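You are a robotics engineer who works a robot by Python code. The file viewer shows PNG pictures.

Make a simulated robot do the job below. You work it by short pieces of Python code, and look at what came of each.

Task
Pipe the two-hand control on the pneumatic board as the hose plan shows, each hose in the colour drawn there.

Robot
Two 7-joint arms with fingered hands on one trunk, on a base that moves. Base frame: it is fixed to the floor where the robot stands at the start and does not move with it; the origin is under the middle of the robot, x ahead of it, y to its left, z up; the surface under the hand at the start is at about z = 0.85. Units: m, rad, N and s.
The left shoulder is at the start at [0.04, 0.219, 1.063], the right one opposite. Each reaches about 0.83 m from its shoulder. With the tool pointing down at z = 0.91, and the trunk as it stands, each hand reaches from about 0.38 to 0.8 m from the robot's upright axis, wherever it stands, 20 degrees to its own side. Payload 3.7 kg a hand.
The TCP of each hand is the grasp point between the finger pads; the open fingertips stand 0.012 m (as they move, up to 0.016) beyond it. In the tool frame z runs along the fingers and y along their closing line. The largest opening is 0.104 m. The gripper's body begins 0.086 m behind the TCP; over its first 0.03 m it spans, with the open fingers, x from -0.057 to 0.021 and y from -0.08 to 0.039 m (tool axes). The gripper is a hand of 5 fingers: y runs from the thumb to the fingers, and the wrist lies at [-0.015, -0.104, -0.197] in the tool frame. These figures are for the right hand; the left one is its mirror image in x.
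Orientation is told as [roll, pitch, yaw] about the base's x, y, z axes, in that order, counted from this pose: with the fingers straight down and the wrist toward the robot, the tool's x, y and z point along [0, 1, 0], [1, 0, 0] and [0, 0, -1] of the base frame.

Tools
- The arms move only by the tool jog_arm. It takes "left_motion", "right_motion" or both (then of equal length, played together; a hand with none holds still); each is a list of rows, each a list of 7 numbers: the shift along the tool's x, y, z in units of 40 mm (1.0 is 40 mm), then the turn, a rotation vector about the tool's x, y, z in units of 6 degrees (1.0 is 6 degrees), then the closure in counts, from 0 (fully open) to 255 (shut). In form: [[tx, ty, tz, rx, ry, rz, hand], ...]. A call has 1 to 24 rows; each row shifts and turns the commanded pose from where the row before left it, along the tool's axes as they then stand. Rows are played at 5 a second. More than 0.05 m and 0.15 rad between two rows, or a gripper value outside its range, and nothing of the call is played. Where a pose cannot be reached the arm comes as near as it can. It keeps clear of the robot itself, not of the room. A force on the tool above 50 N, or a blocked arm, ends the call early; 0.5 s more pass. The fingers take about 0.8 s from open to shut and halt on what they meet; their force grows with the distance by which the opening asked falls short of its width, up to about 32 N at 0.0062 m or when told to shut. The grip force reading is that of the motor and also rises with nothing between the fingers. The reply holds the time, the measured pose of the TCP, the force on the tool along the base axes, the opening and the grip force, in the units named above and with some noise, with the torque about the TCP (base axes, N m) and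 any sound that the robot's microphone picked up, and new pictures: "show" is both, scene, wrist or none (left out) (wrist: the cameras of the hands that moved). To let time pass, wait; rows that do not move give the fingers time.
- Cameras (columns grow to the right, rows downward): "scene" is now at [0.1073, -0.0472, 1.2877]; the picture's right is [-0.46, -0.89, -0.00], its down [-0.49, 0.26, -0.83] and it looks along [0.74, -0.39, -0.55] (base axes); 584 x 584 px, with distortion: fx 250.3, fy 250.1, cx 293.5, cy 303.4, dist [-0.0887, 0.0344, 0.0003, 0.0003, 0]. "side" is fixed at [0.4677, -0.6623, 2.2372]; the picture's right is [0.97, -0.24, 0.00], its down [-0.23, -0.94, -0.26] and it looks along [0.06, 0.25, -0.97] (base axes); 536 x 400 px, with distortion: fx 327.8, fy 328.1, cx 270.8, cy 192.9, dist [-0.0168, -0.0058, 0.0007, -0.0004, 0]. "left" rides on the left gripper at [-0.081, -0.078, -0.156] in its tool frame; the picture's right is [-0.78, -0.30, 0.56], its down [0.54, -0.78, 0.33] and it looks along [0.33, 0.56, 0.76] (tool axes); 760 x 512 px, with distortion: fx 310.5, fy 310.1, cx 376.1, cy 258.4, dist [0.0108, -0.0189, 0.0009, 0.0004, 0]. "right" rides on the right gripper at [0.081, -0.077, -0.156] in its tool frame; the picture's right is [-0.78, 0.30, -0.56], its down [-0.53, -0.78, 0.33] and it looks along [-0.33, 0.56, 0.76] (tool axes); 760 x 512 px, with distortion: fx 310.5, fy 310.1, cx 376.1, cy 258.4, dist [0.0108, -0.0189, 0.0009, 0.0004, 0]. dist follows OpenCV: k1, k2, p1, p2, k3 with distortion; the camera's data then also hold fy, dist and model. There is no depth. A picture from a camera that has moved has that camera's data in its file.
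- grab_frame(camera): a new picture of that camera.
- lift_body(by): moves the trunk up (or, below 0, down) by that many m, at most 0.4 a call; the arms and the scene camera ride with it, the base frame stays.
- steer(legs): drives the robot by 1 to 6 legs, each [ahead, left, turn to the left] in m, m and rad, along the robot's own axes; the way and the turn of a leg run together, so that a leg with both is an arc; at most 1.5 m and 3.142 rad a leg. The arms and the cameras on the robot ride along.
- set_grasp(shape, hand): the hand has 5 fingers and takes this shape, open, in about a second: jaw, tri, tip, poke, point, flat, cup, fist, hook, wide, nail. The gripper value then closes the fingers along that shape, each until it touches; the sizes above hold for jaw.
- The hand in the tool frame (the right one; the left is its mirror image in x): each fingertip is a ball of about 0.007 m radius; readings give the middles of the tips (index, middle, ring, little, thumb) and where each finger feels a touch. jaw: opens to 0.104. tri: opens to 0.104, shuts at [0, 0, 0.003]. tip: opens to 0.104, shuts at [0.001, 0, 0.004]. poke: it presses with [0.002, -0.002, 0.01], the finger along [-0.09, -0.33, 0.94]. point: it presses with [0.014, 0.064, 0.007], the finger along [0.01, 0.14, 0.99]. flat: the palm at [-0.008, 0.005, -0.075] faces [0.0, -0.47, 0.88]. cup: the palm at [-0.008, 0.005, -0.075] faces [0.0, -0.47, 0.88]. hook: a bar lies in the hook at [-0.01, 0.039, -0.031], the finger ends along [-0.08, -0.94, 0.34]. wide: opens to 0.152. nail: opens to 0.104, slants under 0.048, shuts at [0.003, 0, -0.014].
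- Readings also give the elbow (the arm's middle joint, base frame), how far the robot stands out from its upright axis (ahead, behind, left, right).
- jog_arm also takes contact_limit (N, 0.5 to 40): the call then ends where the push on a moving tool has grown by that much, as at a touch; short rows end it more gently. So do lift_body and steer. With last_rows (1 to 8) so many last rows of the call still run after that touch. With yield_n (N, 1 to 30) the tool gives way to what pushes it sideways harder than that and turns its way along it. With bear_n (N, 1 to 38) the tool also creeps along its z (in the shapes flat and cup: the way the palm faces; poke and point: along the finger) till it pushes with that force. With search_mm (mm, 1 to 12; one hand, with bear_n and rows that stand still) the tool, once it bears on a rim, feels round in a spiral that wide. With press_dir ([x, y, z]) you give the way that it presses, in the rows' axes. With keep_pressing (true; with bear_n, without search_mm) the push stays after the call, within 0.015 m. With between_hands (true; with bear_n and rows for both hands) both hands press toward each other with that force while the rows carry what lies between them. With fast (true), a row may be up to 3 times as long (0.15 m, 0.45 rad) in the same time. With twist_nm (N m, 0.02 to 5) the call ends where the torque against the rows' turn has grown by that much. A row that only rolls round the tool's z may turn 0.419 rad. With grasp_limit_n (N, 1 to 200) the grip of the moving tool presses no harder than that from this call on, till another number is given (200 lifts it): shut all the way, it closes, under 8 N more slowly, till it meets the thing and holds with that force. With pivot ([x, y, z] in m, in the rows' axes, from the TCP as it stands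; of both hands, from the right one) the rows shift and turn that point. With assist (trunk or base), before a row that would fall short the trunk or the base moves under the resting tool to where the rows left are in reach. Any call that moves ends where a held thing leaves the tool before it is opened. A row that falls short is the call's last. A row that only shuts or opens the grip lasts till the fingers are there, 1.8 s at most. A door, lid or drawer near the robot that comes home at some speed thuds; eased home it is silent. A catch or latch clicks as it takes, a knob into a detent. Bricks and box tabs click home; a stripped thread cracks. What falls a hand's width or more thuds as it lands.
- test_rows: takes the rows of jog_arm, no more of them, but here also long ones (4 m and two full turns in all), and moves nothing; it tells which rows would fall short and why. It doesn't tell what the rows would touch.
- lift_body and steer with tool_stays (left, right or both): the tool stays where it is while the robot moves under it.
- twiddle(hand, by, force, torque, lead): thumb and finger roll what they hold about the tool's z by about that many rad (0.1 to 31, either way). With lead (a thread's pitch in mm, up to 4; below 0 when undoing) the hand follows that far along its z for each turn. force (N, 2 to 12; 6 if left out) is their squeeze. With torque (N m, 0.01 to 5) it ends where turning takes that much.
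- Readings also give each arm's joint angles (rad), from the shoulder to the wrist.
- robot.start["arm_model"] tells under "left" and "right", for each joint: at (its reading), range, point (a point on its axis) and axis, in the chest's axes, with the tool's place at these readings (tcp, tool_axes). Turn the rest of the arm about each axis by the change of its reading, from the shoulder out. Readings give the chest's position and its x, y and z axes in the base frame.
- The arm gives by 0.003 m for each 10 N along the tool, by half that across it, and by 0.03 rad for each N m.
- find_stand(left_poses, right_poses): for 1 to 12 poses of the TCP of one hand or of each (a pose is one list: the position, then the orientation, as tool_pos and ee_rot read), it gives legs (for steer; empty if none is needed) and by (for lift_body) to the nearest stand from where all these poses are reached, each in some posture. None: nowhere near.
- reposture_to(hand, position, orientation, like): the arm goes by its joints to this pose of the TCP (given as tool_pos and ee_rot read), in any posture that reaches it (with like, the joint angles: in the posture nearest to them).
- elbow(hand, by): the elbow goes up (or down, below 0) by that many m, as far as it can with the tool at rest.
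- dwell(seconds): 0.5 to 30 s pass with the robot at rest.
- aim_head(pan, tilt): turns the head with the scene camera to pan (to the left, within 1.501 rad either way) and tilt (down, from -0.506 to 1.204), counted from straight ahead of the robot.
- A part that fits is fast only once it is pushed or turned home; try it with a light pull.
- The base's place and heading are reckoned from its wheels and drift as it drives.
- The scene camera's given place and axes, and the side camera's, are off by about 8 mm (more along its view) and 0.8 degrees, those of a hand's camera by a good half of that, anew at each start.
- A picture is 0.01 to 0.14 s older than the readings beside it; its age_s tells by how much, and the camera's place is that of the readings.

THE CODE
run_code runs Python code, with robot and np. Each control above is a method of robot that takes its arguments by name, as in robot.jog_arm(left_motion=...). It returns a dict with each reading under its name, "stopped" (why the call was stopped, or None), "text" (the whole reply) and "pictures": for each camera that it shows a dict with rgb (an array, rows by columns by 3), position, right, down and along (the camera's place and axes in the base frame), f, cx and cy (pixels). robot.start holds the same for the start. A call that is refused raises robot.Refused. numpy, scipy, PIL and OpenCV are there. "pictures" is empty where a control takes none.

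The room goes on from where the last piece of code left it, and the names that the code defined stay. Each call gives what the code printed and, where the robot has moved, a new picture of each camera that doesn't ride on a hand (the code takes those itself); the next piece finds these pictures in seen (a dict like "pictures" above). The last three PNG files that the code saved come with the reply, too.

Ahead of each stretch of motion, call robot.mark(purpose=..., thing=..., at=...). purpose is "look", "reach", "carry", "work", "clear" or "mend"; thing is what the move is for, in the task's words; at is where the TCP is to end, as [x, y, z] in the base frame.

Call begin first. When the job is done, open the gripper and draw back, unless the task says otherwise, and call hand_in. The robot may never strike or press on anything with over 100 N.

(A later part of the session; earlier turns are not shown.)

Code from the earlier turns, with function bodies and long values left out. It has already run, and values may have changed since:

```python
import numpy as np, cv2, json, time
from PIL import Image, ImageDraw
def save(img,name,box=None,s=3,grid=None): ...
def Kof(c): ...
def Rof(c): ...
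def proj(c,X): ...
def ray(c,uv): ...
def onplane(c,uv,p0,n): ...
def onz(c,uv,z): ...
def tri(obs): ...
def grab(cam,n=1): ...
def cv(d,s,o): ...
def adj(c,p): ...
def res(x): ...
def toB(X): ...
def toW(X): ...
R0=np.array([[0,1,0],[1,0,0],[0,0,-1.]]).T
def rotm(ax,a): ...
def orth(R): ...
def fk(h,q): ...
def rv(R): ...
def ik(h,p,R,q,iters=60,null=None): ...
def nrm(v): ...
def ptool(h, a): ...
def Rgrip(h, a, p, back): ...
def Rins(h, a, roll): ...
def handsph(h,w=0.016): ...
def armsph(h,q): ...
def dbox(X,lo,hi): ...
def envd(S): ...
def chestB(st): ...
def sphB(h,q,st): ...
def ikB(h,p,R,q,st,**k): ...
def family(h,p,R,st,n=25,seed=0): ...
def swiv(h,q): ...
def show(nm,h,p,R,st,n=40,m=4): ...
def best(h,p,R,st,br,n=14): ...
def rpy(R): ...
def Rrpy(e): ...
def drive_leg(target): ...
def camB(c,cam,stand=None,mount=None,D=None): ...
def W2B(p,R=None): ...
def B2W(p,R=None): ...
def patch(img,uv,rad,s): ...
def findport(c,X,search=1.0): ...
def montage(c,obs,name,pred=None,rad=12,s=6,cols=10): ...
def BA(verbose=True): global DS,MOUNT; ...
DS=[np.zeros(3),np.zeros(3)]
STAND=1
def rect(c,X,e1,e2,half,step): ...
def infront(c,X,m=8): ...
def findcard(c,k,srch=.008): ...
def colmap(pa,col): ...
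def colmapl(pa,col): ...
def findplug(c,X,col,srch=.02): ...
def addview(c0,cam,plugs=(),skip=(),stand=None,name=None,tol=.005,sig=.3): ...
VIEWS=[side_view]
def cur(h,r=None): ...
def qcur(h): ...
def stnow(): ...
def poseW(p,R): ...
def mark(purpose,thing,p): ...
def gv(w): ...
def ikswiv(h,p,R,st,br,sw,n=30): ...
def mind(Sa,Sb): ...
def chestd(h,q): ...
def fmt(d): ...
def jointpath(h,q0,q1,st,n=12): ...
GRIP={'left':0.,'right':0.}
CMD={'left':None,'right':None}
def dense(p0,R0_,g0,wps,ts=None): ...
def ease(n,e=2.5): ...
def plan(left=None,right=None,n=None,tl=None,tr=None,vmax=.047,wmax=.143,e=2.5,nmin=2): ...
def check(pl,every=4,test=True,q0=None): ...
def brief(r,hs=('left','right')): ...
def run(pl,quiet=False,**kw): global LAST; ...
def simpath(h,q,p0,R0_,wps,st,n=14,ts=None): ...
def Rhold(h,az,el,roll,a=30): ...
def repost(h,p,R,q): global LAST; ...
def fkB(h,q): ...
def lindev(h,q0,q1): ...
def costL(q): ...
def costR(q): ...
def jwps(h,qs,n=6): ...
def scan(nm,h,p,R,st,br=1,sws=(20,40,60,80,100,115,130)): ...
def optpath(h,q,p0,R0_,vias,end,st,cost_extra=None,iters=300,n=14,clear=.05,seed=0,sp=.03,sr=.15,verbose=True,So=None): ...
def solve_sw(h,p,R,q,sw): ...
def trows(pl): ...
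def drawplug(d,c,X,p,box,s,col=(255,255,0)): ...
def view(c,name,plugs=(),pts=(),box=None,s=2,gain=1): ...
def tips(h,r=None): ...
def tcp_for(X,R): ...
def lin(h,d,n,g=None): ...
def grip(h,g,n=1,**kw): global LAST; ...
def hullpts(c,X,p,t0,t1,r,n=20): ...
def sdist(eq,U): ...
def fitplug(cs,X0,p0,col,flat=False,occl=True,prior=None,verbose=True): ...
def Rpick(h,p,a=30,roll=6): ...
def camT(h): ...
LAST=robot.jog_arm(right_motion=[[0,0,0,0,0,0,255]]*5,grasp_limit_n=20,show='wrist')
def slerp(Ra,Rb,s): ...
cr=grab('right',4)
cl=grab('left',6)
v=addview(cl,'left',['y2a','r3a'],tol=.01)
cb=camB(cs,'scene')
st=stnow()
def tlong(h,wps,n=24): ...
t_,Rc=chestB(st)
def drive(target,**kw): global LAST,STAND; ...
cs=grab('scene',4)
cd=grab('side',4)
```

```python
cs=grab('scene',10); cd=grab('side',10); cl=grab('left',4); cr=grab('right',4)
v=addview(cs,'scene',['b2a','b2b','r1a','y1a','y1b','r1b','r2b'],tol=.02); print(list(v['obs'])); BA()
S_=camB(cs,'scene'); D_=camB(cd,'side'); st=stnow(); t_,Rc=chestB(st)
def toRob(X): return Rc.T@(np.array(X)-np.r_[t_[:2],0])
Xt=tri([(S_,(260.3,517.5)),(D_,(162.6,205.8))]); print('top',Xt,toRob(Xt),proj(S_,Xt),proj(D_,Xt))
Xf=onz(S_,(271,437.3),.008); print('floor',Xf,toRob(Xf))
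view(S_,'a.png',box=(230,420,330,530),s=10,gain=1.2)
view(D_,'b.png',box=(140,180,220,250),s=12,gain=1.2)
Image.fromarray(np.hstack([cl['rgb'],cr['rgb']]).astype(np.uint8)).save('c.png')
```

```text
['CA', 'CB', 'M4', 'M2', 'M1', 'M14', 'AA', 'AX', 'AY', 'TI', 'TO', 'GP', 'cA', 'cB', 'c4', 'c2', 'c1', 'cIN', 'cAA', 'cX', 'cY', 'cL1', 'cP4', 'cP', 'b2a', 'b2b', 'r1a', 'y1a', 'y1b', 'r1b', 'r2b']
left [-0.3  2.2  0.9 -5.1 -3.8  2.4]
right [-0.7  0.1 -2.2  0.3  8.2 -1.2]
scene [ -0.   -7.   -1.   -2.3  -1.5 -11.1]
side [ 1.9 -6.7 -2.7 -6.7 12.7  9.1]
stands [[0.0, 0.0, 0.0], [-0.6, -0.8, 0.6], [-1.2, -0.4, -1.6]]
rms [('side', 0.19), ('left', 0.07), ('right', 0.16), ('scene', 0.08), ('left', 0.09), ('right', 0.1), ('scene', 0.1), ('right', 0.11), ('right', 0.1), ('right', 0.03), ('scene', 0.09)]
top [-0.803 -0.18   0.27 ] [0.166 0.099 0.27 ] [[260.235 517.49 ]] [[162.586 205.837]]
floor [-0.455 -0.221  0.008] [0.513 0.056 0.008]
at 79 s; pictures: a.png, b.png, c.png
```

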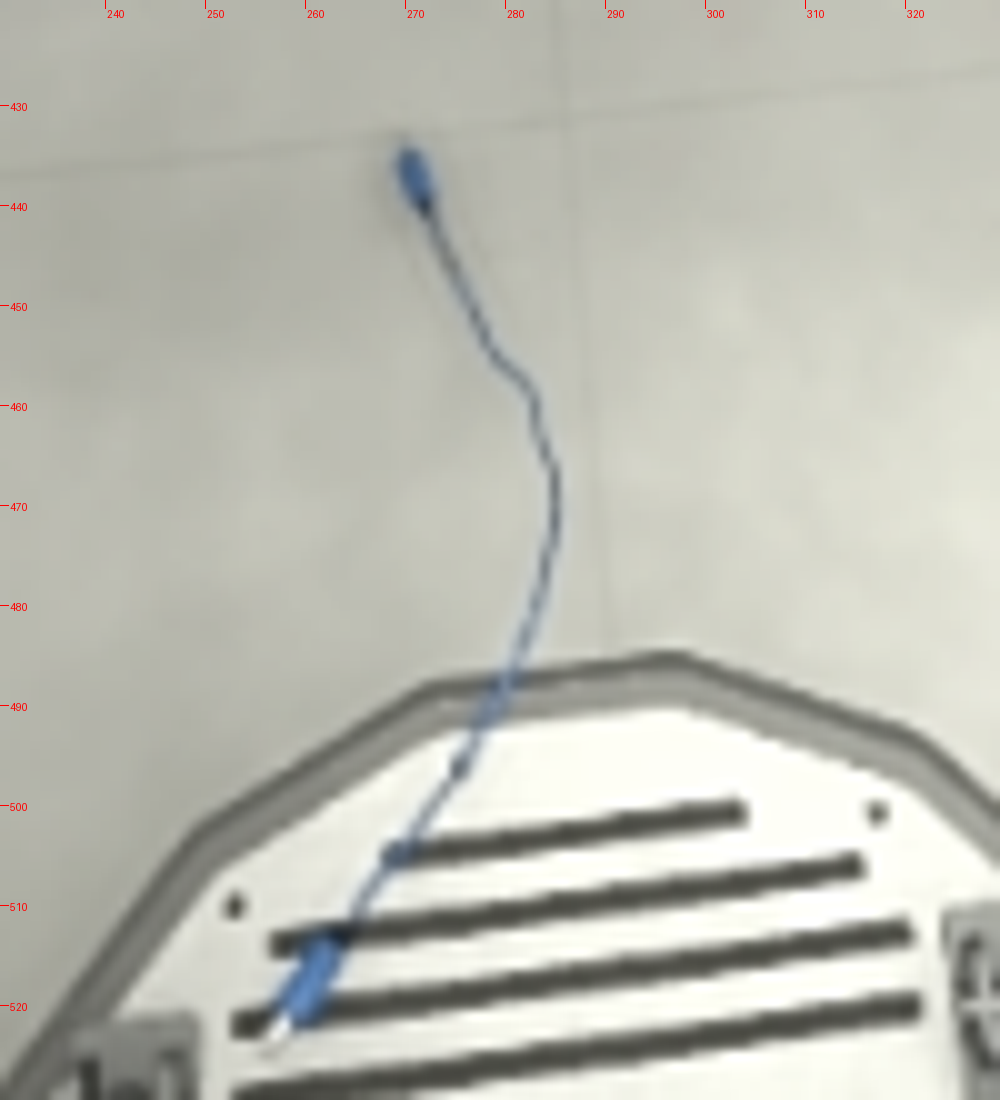

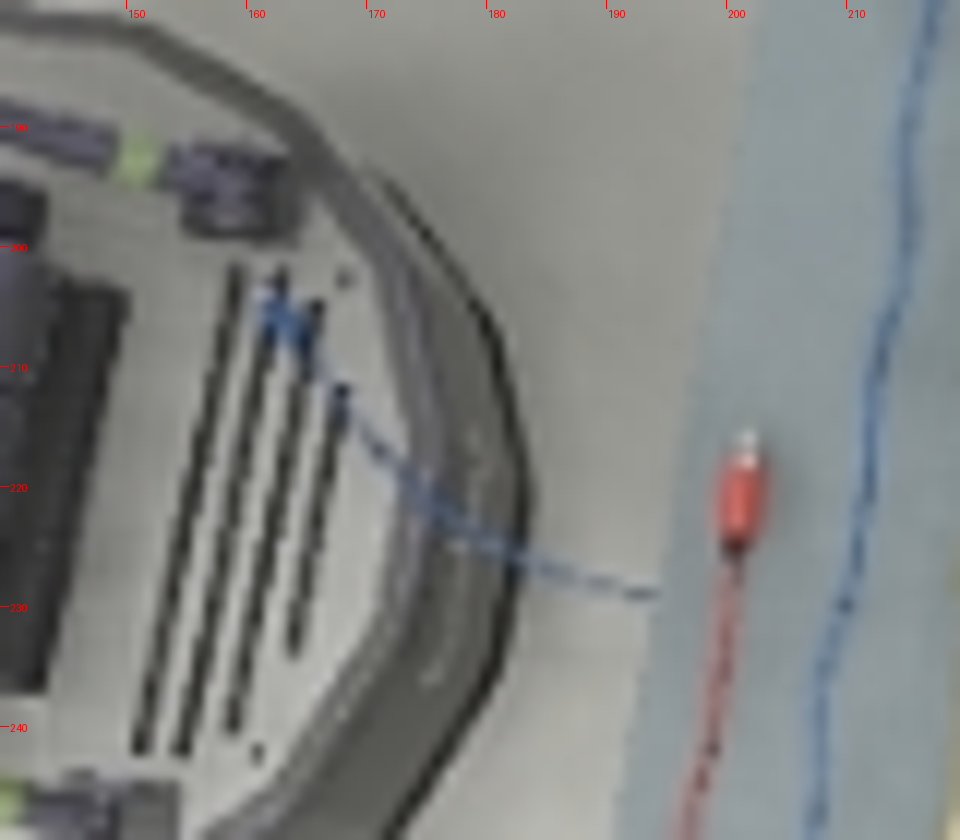

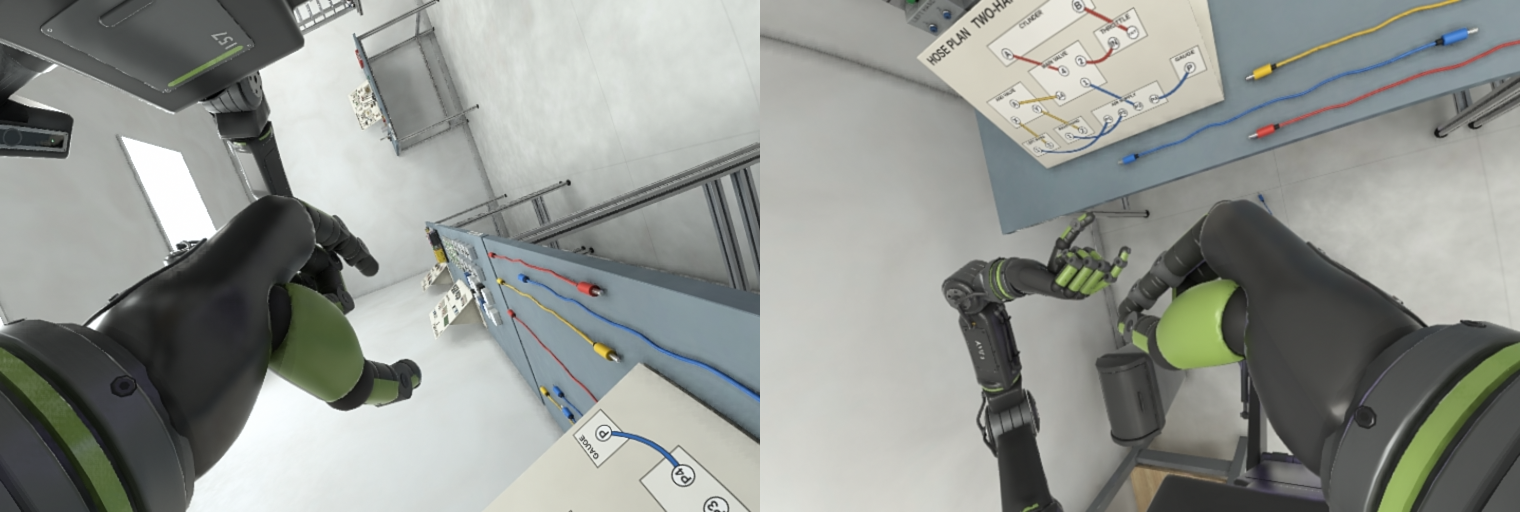

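```python
def curve3d(cA,ptsA,cB,ptsB):
    ptsB=np.array(ptsB,float); tt=np.linspace(0,len(ptsB)-1,400); B=np.c_[[np.interp(tt,np.arange(len(ptsB)),ptsB[:,k]) for k in (0,1)]].T; dB=ray(cB,B); out=[]
    for a in ptsA:
        dA=ray(cA,np.array(a,float)); nn=np.cross(dA,dB); e=np.abs(nn@(cB['position']-cA['position']))/np.linalg.norm(nn,axis=1); i=e.argmin()
        out.append((tri([(cA,a),(cB,B[i])]),e[i]))
    return out
sp=np.array([(457,770),(490,715),(525,645),(548,555),(555,480),(533,395),(495,355),(460,285),(428,210)])/10-.5+[230,420]
dp=np.array([(345,415),(380,452),(420,490),(460,530),(520,562),(580,582),(655,597)])/12-.5+[140,180]
for X,e in curve3d(D_,dp,S_,sp): print(toRob(X).round(3),round(e,4))
stL=(st[0],st[1],st[2],.763)
for tilt in (0,15,30):
    hd=nrm([np.cos(np.radians(tilt)),0,-np.sin(np.radians(tilt))])
    for roll in (0,20):
        R=Rc@Rgrip('left',180,hd,[np.sin(np.radians(tilt)),-np.tan(np.radians(roll)),np.cos(np.radians(tilt))])
        scan('tilt %d roll %d'%(tilt,roll),'left',Rc@np.array([.36,.01,.19])+np.r_[t_[:2],0],R,stL,sws=(20,60,100))
```

```text
[0.304 0.008 0.556] 0.0001
[0.228 0.037 0.261] 0.0
[0.25  0.021 0.252] 0.0
[ 0.287 -0.002  0.297] 0.0015
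[ 0.299 -0.003  0.219] 0.0049
[ 0.311 -0.001  0.141] 0.0027
[ 0.301  0.019 -0.069] 0.0001
tilt 0 roll 0 left
    19 [ 0.22  0.13 -0.58  1.27 -2.29  1.13  1.88] card 0.477 chest 0.05
    60 [ 0.55  0.37 -1.26  1.27 -1.88  0.74  2.15] card 0.478 chest 0.10
   100 [ 0.96  0.35 -1.99  1.27 -1.37  0.32  2.19] card 0.381 chest 0.12
tilt 0 roll 20 left
    20 [ 0.31  0.05 -0.76  1.25 -2.65  1.26  2.22] card 0.461 chest 0.03
    60 [ 0.66  0.23 -1.4   1.25 -2.25  0.99  2.57] card 0.456 chest 0.08
    99 [ 1.04  0.18 -2.05  1.25 -1.88  0.63  2.84] card 0.355 chest 0.10
tilt 15 roll 0 left
    20 [ 0.38  0.06 -0.57  0.98 -2.16  1.28  1.9 ] card 0.461 chest 0.04
    59 [ 0.62  0.25 -1.21  0.98 -1.61  0.97  2.01] card 0.458 chest 0.08
   100 [ 0.95  0.25 -1.93  0.98 -0.89  0.65  1.86] card 0.382 chest 0.10
tilt 15 roll 20 left
    19 [ 0.47 -0.05 -0.69  0.92 -2.49  1.39  2.11] card 0.443 chest 0.02
    59 [ 0.71  0.1  -1.33  0.92 -1.92  1.14  2.31] card 0.433 chest 0.06
    99 [ 1.01  0.08 -2.    0.92 -1.3   0.82  2.32] card 0.362 chest 0.08
tilt 30 roll 0 left
    20 [ 0.64 -0.07 -0.54  0.42 -2.05  1.37  1.77] card 0.446 chest 0.03
    59 [ 0.74  0.01 -1.21  0.42 -1.39  1.23  1.8 ] card 0.430 chest 0.05
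   100 [ 0.88  0.01 -1.9   0.42 -0.67  1.1   1.71] card 0.401 chest 0.06
tilt 30 roll 20 left
  none
at 79 s; pictures: none, as the robot has not moved
```

```python
def frRob(X): return Rc@np.array(X,float)+np.r_[t_[:2],0]
Rf=Rc@Rgrip('left',180,[1,0,0],[0,0,1]); pl_,Rl_=cur('left'); print(toRob(pl_))
pl=plan(left=[(frRob([.36,.1,.92]),slerp(Rl_,Rf,.6),gv(.06)),(frRob([.36,.03,.78]),Rf,gv(.05))]); Q=check(pl,3)
for h in ('left','right'):
    S=sphB(h,Q[h],st); print(h,'front',(S[:,0]+S[:,3]).max(),'left',(S[:,1]+S[:,3]).max(),'low',(S[:,2]-S[:,3]).min())
```

```text
[0.428 0.158 1.067]
rows 13
   3 l [-0.57 -0.13  1.03] [ 0.29  1.01 -0.33  2.03 -1.02  1.06  0.92] sw 64
   6 l [-0.6  -0.16  0.96] [ 0.34  1.03 -0.6   2.17 -1.39  0.88  1.49] sw 70
   9 l [-0.61 -0.2   0.88] [ 0.46  0.82 -0.85  2.06 -1.81  0.97  2.07] sw 63
   12 l [-0.61 -0.24  0.79] [ 0.5   0.54 -0.99  1.75 -2.01  1.08  2.37] sw 53
   13 l [-0.61 -0.25  0.78] [ 0.51  0.51 -1.    1.71 -2.02  1.08  2.39] sw 53
left card 0.205 gus 0.241 board 0.531 table 0.099 wall 0.347 other 0.173 chest 0.126 -err -0.000 lim 0.347
['every row is in reach']
left front -0.5332257073580198 left 0.14172920646110915 low 0.7680004908095016
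right front -0.5499130758824351 left -0.24324795136591765 low 1.1738124330519564
at 79 s; pictures: scene, side
```

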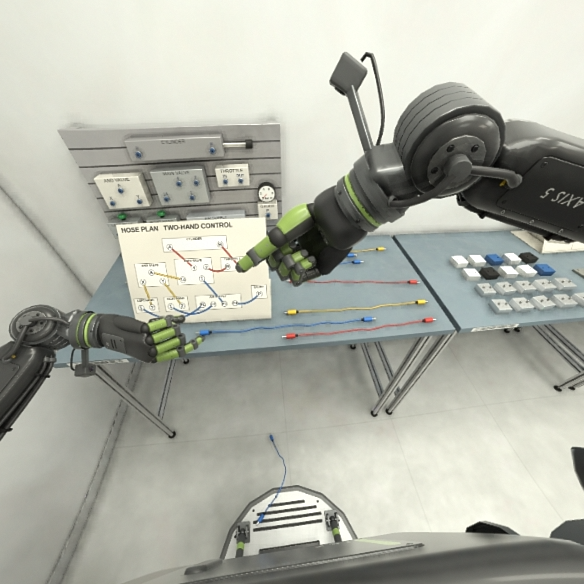

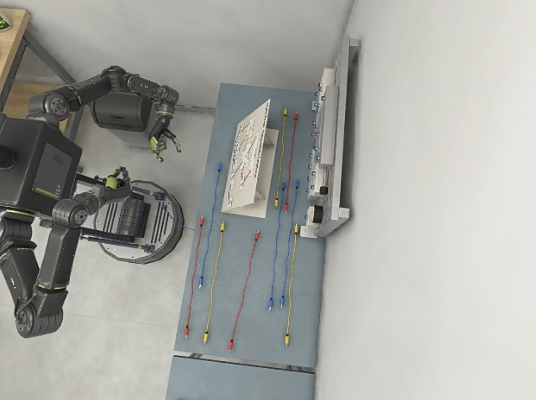

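```python
mark('mend','fallen blue hose',frRob([.36,.01,.19]))
LAST=robot.set_grasp(shape='jaw',hand='left'); GRIP['left']=0; CMD['left']=None
pl=plan(left=[(frRob([.36,.1,.92]),slerp(Rl_,Rf,.6),gv(.08)),(frRob([.36,.03,.78]),Rf,gv(.05))]); run(pl)
LAST=robot.lift_body(by=-.4); CMD['left']=CMD['right']=None; brief(LAST); print(LAST['stands out'],LAST['chest position'],LAST['chest axes'])
cl1=grab('left',4); cs1=grab('scene',4)
view(camB(cl1,'left'),'a.png',s=1.6,gain=1.2); view(camB(cs1,'scene'),'b.png',s=2,gain=1.2)
```

```text
! left joints allow a turn about the tool's z of: [4.887, -0.698]
l p [-609.4 -248.6  781. ] F [ 0.7 -0.6 -0.6] T [ 0.   -0.01  0.02] w 0.0496 gf 0 q [ 0.49  0.5  -0.98  1.73 -2.04  1.1   2.39] sw 51 dev [-1.2 -1.   1. ] 0.3deg
l p [-608.4 -247.4  382.4] F [-0.8  0.4  0.3] T [-0.02 -0.02 -0.01] w 0.0497 gf 0 q [ 0.49  0.5  -0.98  1.72 -2.04  1.09  2.38] sw 51
r p [-608.3 -258.1  863.4] F [-0.9  0.6 -0.2] T [ 0.02 -0.    0.01] w 0.0000 gf 20 q [ 1.92  0.78 -1.36  2.12 -1.26  1.06 -0.81] sw 88
[0.426, 0.468, 0.433, 0.498] [-0.2378, -0.1148, 0.8336] [[0.9354, -0.3536, -0.0005], [0.3536, 0.9354, 0.0003], [0.0004, -0.0005, 1.0]]
at 89 s; pictures: scene, side, a.png, b.png
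```

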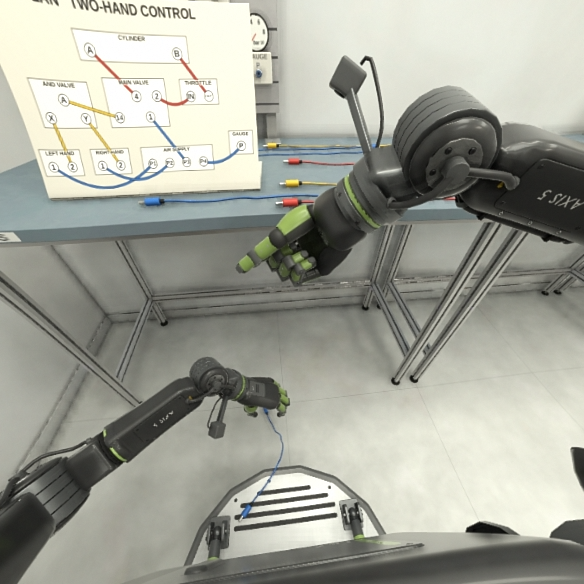

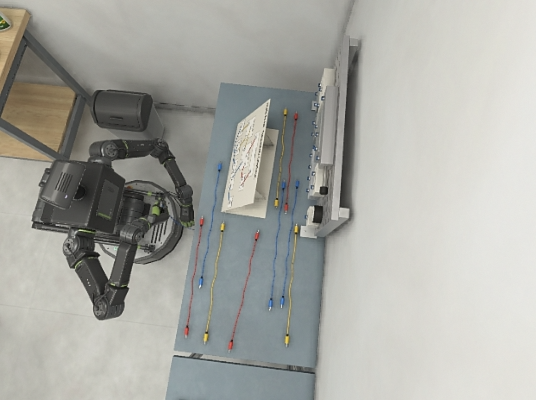

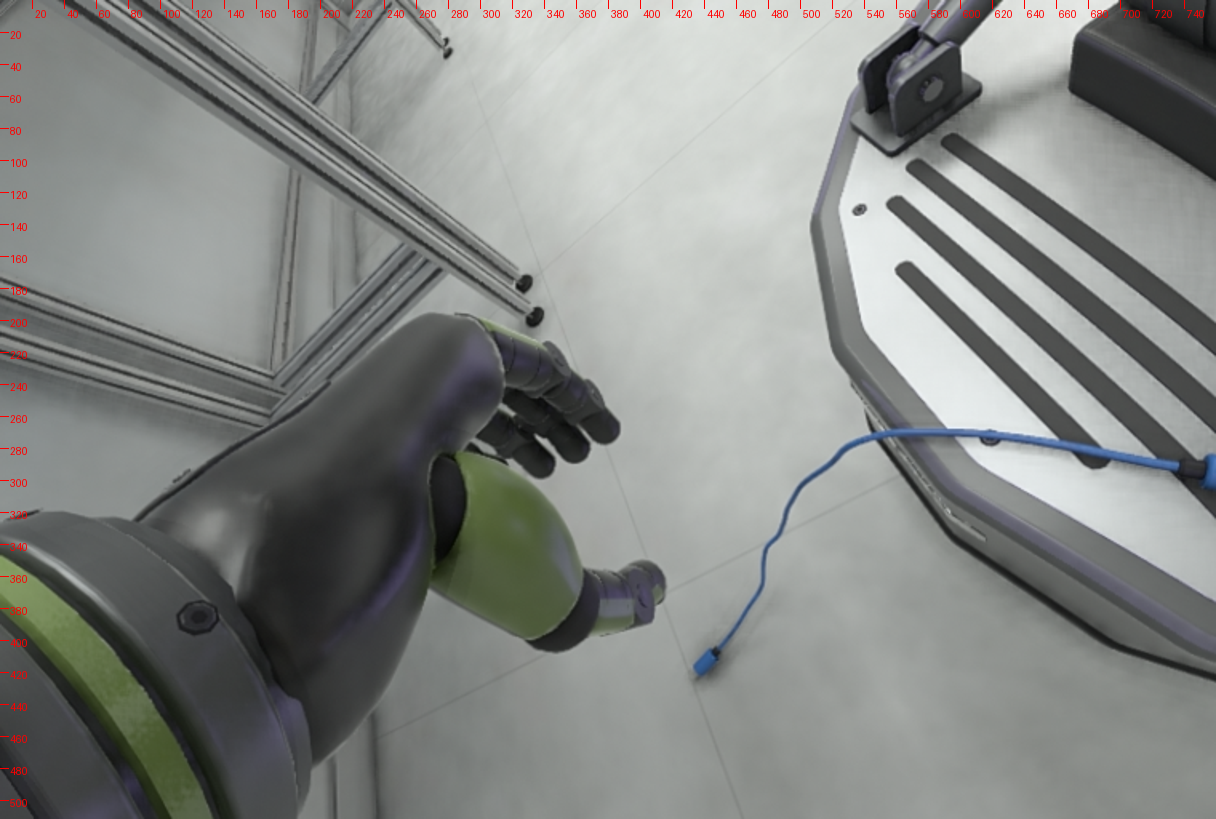

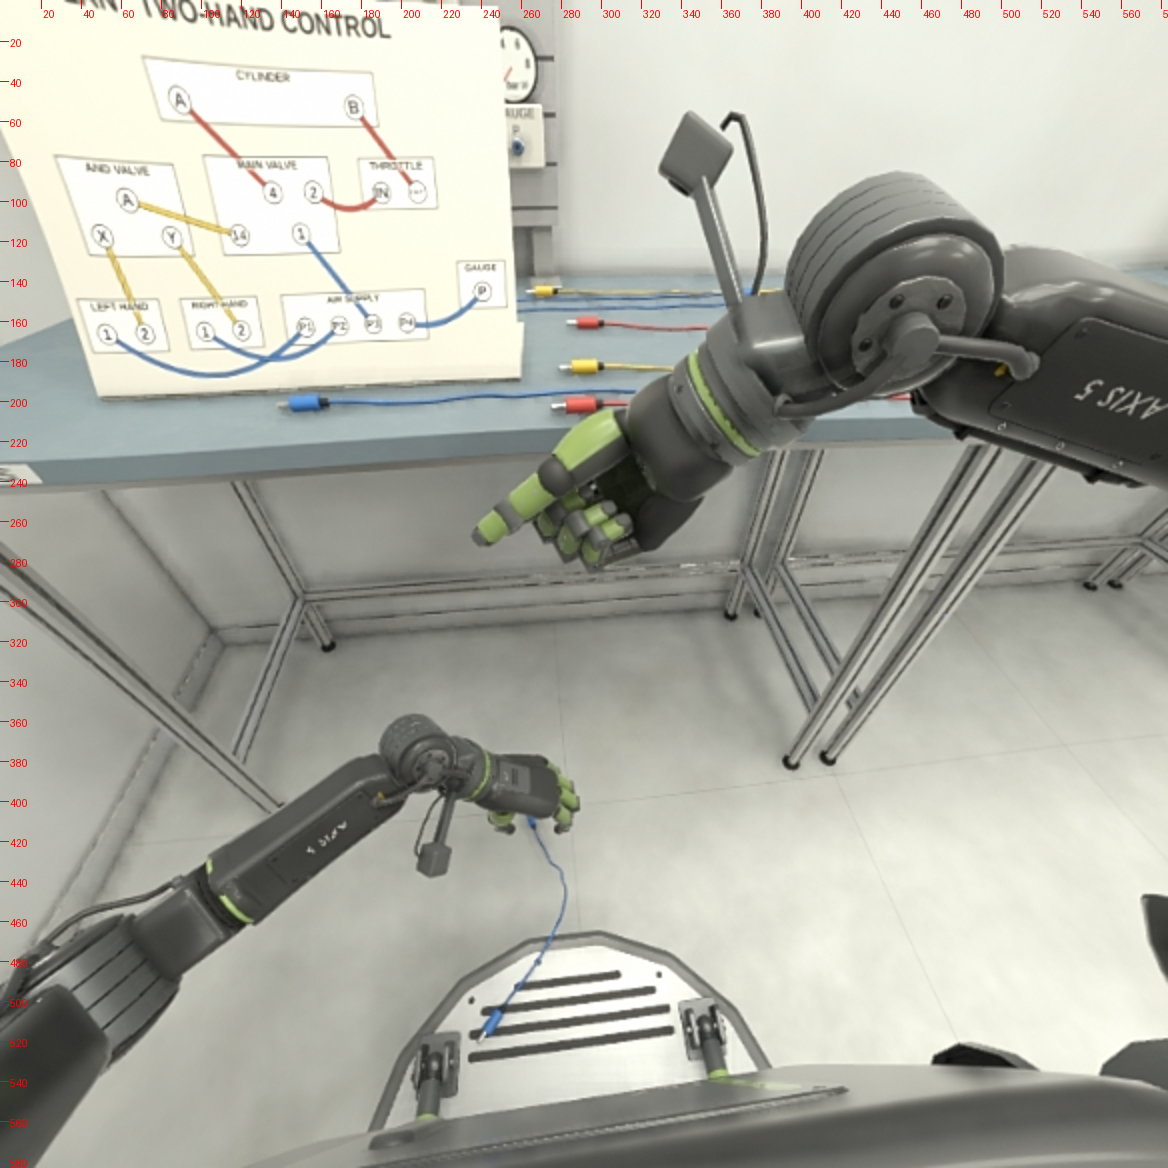

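```python
def refine_line(c,pts,col,rad=4):
    pts=np.array(pts,float); out=[]
    for i,p in enumerate(pts):
        t=nrm(pts[min(i+1,len(pts)-1)]-pts[max(i-1,0)]); n=np.array([-t[1],t[0]]); s=np.linspace(-rad,rad,33); U=(p+np.outer(s,n)).astype(np.float32)
        m=colmapl(cv2.remap(c['rgb'].astype(np.float32),U[None,:,0],U[None,:,1],cv2.INTER_LINEAR)[0],col); w=np.clip(m-(m.min()+m.max())/2,0,None); out.append(p+n*(w@s)/w.sum())
    return np.array(out)
L_=camB(cl1,'left'); S_=camB(cs1,'scene')
lp=refine_line(L_,np.array([(1080,447),(990,436),(920,432),(880,435),(860,440),(845,446),(825,465),(800,488),(785,515),(780,533),(765,550),(762,588),(740,622)])/1.6-.5,'b')
sp=refine_line(S_,np.array([(505,1003),(517,988),(538,962),(546,950),(553,935),(559,921),(563,908),(566,896),(565,885),(560,870),(549,862),(543,847),(537,832)])/2-.5,'b',3)
HC=curve3d(L_,lp,S_,sp)
for X,e in HC: print(toRob(X).round(3),round(e,4))
st=stnow(); t_,Rc=chestB(st); print(st)
```

```text
[0.201 0.062 0.256] 0.0002
[0.223 0.04  0.255] 0.0004
[0.246 0.024 0.253] 0.0001
[0.261 0.014 0.248] 0.0
[0.271 0.009 0.241] 0.0001
[0.279 0.006 0.233] 0.0002
[0.295 0.002 0.207] 0.0002
[ 0.319 -0.004  0.179] 0.0
[ 0.344 -0.003  0.137] 0.0002
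[ 0.36  -0.001  0.105] 0.0003
[0.381 0.002 0.09 ] 0.0
[0.416 0.017 0.026] 0.0001
[0.454 0.035 0.018] 0.0001
(np.float64(-0.969482584208598), np.float64(-0.2782867861863002), np.float64(0.004673385941867747), np.float64(0.8336))
at 89 s; pictures: none, as the robot has not moved
```

```python
HC_W=[B2W(X) for X,e in HC]
LAST=robot.lift_body(by=-.068); CMD['left']=CMD['right']=None; st=stnow(); t_,Rc=chestB(st); print(st)
G=HC[7][0]*.75+HC[8][0]*.25
tl=np.radians(20); Rg=Rc@Rgrip('left',180,[np.cos(tl),0,-np.sin(tl)],[np.sin(tl),0,np.cos(tl)])
pg=G-Rg@np.array([0,0,-.009])
pl=plan(left=[(pg-Rg[:,2]*.07,Rg,gv(.045)),(pg,Rg)]); check(pl,2)
pl=plan(left=[(pg-Rg[:,2]*.05,Rg,gv(.045))])
if trows(pl).startswith('every'):
    run(pl); cl2=grab('left',4); view(camB(cl2,'left'),'a.png',pts=[X for X,e in HC]+list(tips('left')),box=(250,180,560,450),s=4,gain=1.2)
```

```text
(np.float64(-0.9698342978319479), np.float64(-0.27820742922598657), np.float64(0.004673352378096081), np.float64(0.766))
rows 7
   2 l [-0.61 -0.26  0.29] [ 0.52  0.4  -0.99  1.53 -1.95  1.13  2.33] sw 49
   4 l [-0.62 -0.28  0.23] [ 0.55  0.22 -1.01  1.1  -1.79  1.17  2.15] sw 46
   6 l [-0.64 -0.28  0.17] [ 0.5   0.14 -1.01  0.87 -1.77  1.08  1.96] sw 44
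   7 l [-0.65 -0.28  0.16] [ 0.5   0.13 -1.01  0.83 -1.77  1.07  1.93] sw 43
left card 0.381 gus 0.406 board 0.666 table 0.296 wall 0.488 other 0.233 chest 0.052 -err -0.000 lim 0.527
['every row is in reach']
  ! left joints allow a turn about the tool's z of: [0.524, -0.873]
l p [-627.5 -284.5  205.6] F [-0.4  0.6  0.7] T [ 0.01 -0.01  0.03] w 0.0455 gf 0 q [ 0.53  0.18 -1.01  1.   -1.78  1.14  2.08] sw 45 dev [ 1.6 -3.3 -1.2] 0.4deg
at 92 s; pictures: scene, side, a.png
```

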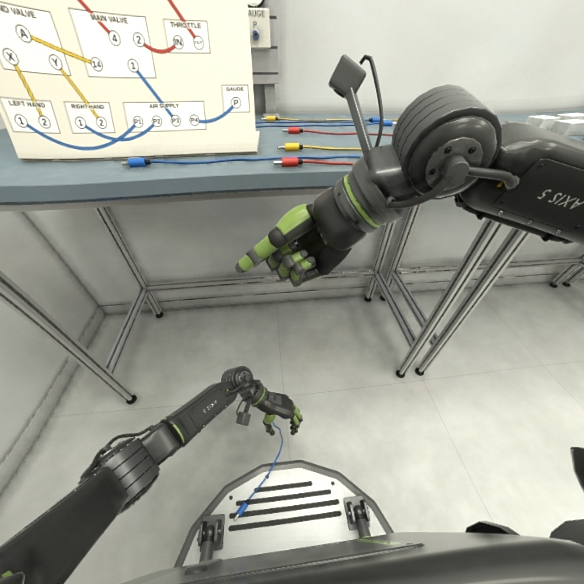

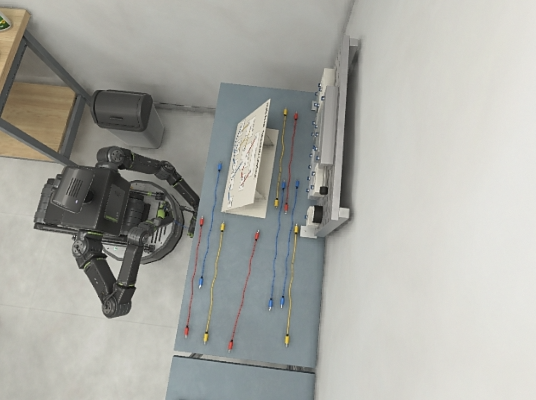

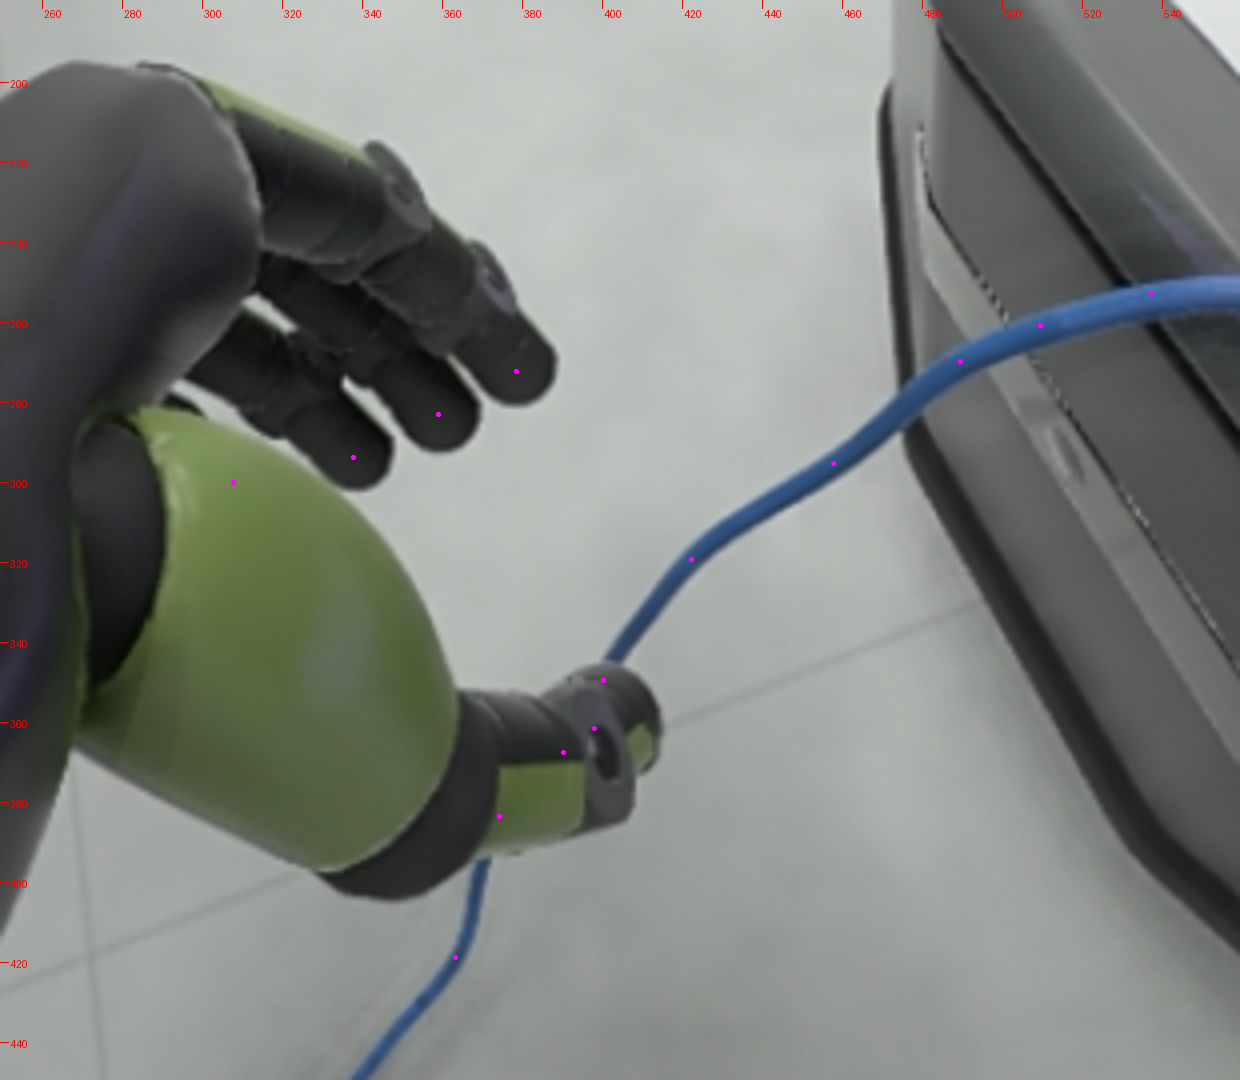

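```python
CMD['left']=None
pl=plan(left=[(pg,Rg)],n=4); print(trows(pl)); run(pl)
cl3=grab('left',2)
grip('left',255,2,grasp_limit_n=20)
cl4=grab('left',2)
a=view(camB(cl3,'left'),None,pts=list(tips('left')),box=(280,210,480,410),s=3.5,gain=1.3); b=view(camB(cl4,'left'),None,pts=list(tips('left')),box=(280,210,480,410),s=3.5,gain=1.3)
Image.fromarray(np.hstack([np.array(a),np.array(b)])).save('a.png'); print(LAST['left_fingertips'])
```

```text
every row is in reach
  ! left joints allow a turn about the tool's z of: [0.349, -0.873]
l p [-646.6 -279.9  160.8] F [0.3 0.1 0.2] T [-0.01 -0.05  0.02] w 0.0455 gf 0 q [ 0.49  0.14 -1.01  0.85 -1.76  1.07  1.93] sw 44 dev [-0.4  1.3  1. ] 0.2deg
  ! left joints allow a turn about the tool's z of: [0.349, -0.873]
l p [-646.6 -279.7  160.9] F [-0.9  0.6  0.7] T [-0.01  0.01  0.04] w 0.0000 gf 15 q [ 0.49  0.14 -1.01  0.85 -1.76  1.07  1.93] sw 44 dev [-0.4  1.6  1.1] 0.2deg
   tips [-0.0059, 0.0019, 0.0046] [0.0002, -0.0084, 0.0051] touch None
[[-0.0059, 0.0019, 0.0046], [0.0115, 0.0005, 0.0053], [0.0273, -0.0009, 0.0013], [0.0425, 0.001, -0.0122], [0.0002, -0.0084, 0.0051]]
at 97 s; pictures: scene, side, a.png
```

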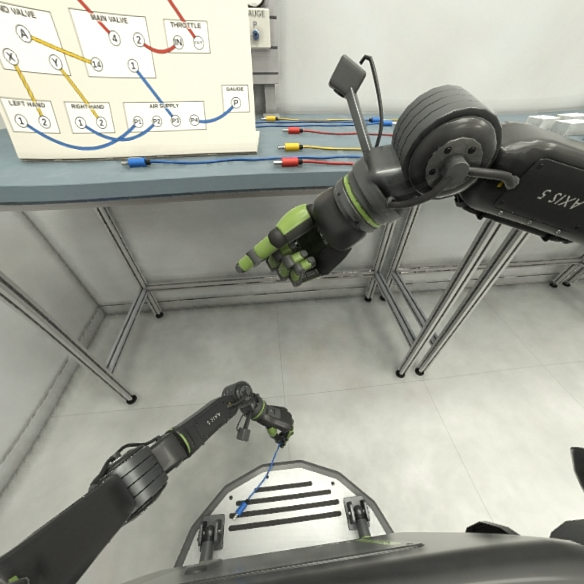

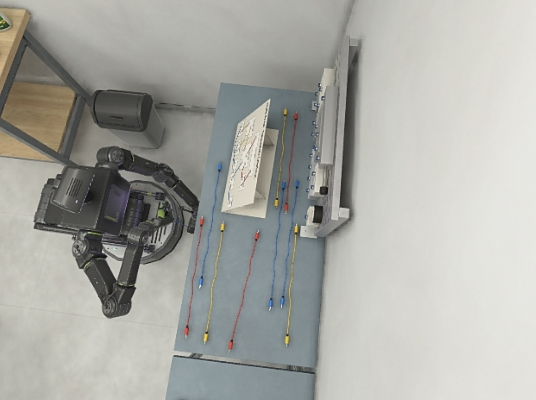

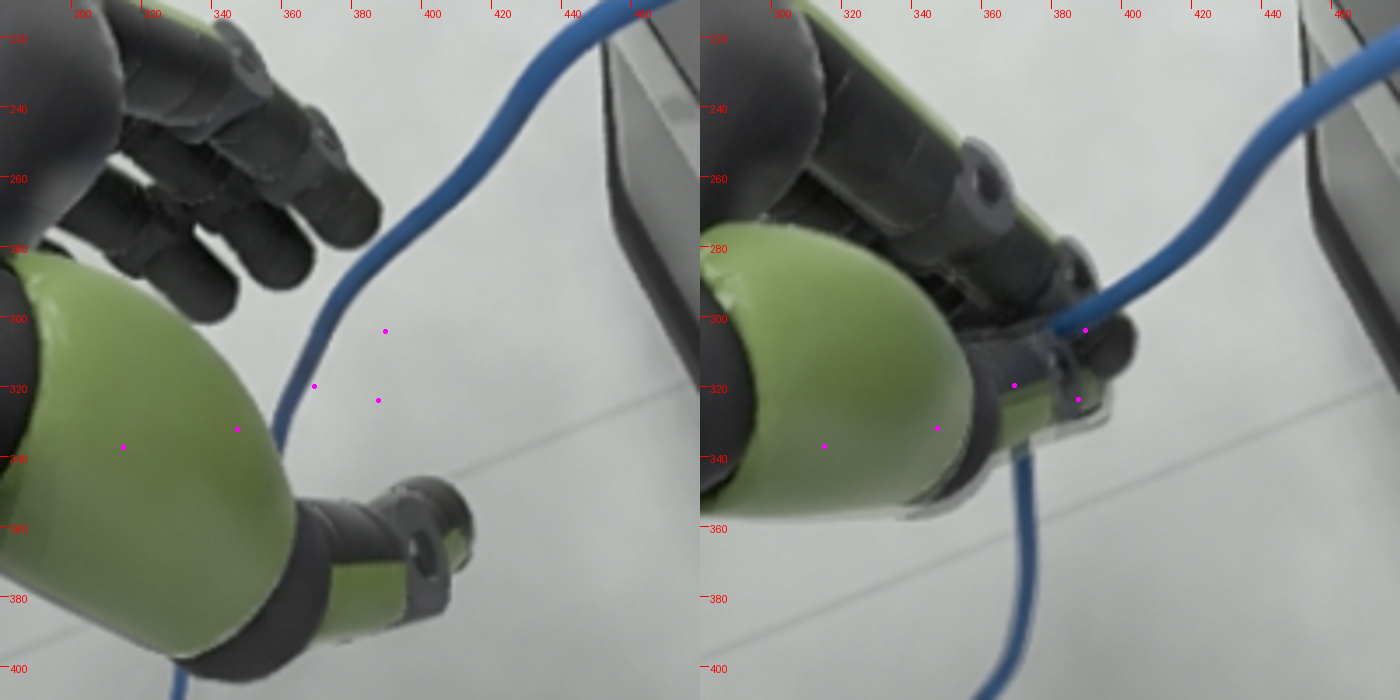

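```python
p_,R_=CMD['left']; mark('mend','fallen blue hose',p_+[.02,0,.11])
pl=plan(left=[(p_+[.015,0,.11],R_)],n=8); print(trows(pl)); run(pl); print(LAST['left_fingertips'],LAST.get('left_touch'))
cl4=grab('left',1); cs=grab('scene',2)
view(camB(cl4,'left'),'a.png',s=1.6,gain=1.2); view(camB(cs,'scene'),'b.png',box=(150,330,400,560),s=4,gain=1.2)
```

```text
every row is in reach
  ! left joints allow a turn about the tool's z of: [1.222, -0.524]
l p [-631.9 -278.1  270.1] F [0.5 0.5 0.9] T [ 0.02 -0.02  0.03] w 0.0000 gf 20 q [ 0.55  0.31 -1.01  1.32 -1.8   1.21  2.3 ] sw 48 dev [-0.7  3.1  0.3] 0.2deg
[[-0.0073, 0.0003, 0.003], [0.0123, 0.0026, 0.0051], [0.0273, -0.0009, 0.0013], [0.0425, 0.001, -0.0122], [0.0021, -0.002, 0.0032]] None
at 101 s; pictures: scene, side, a.png, b.png
```

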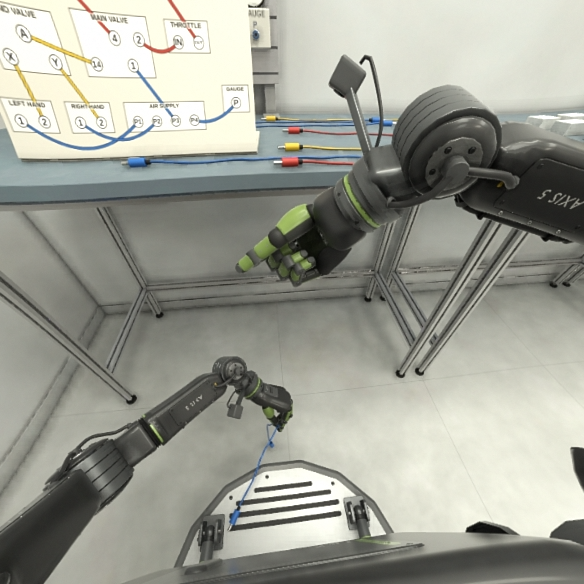

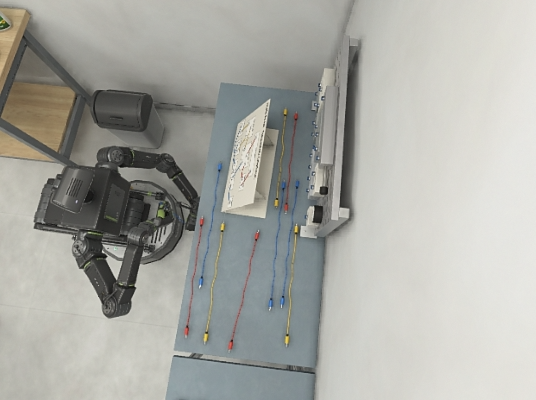

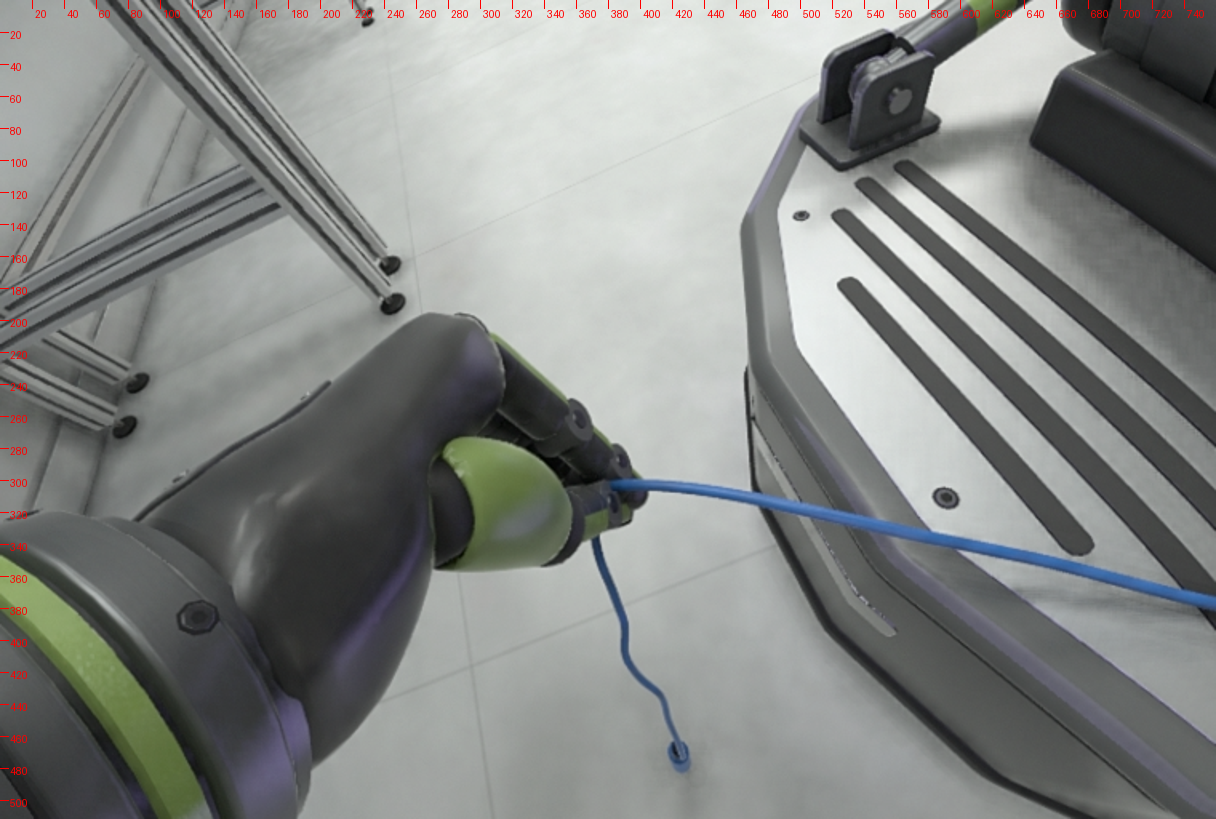

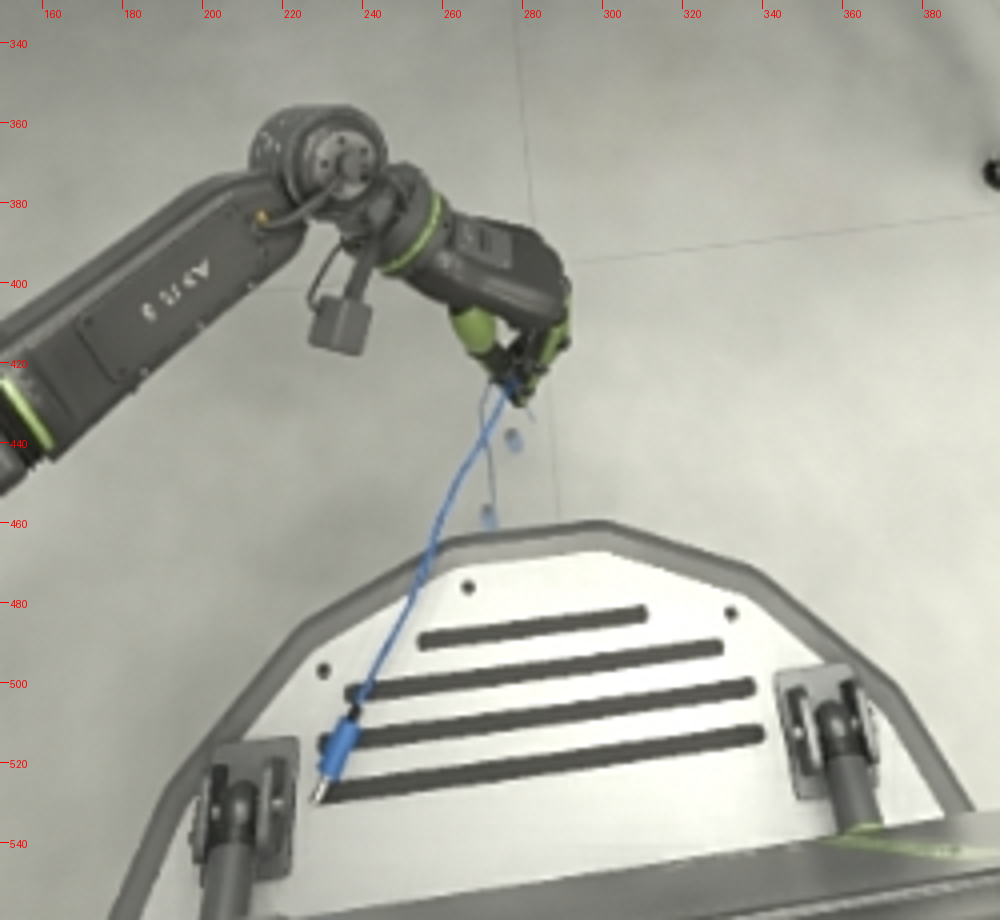

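```python
mark('mend','fallen blue hose',cur('left')[0]+[0,0,.466])
LAST=robot.lift_body(by=.4); print(LAST['stopped'])
if not LAST['stopped']: LAST=robot.lift_body(by=.066)
CMD['left']=CMD['right']=None; brief(LAST,['left']); st=stnow(); t_,Rc=chestB(st)
fr=[]
for i in range(12):
    c=grab('left',1); fr.append(c)
view(camB(fr[-1],'left'),'a.png',s=1.6,gain=1.2)
view(camB(grab('scene'),'scene'),'b.png',box=(150,330,400,560),s=4,gain=1.2)
Image.fromarray(np.min([c['rgb'] for c in fr],0).astype(np.uint8)).resize((1140,768)).save('c.png')
```

```text
None
l p [-631.5 -278.7  734.8] F [-0.   0.4 -0.5] T [ 0.01 -0.02 -0.02] w 0.0000 gf 19 q [ 0.54  0.31 -1.    1.34 -1.81  1.22  2.3 ] sw 47
at 117 s; pictures: scene, side, a.png, b.png, c.png
```

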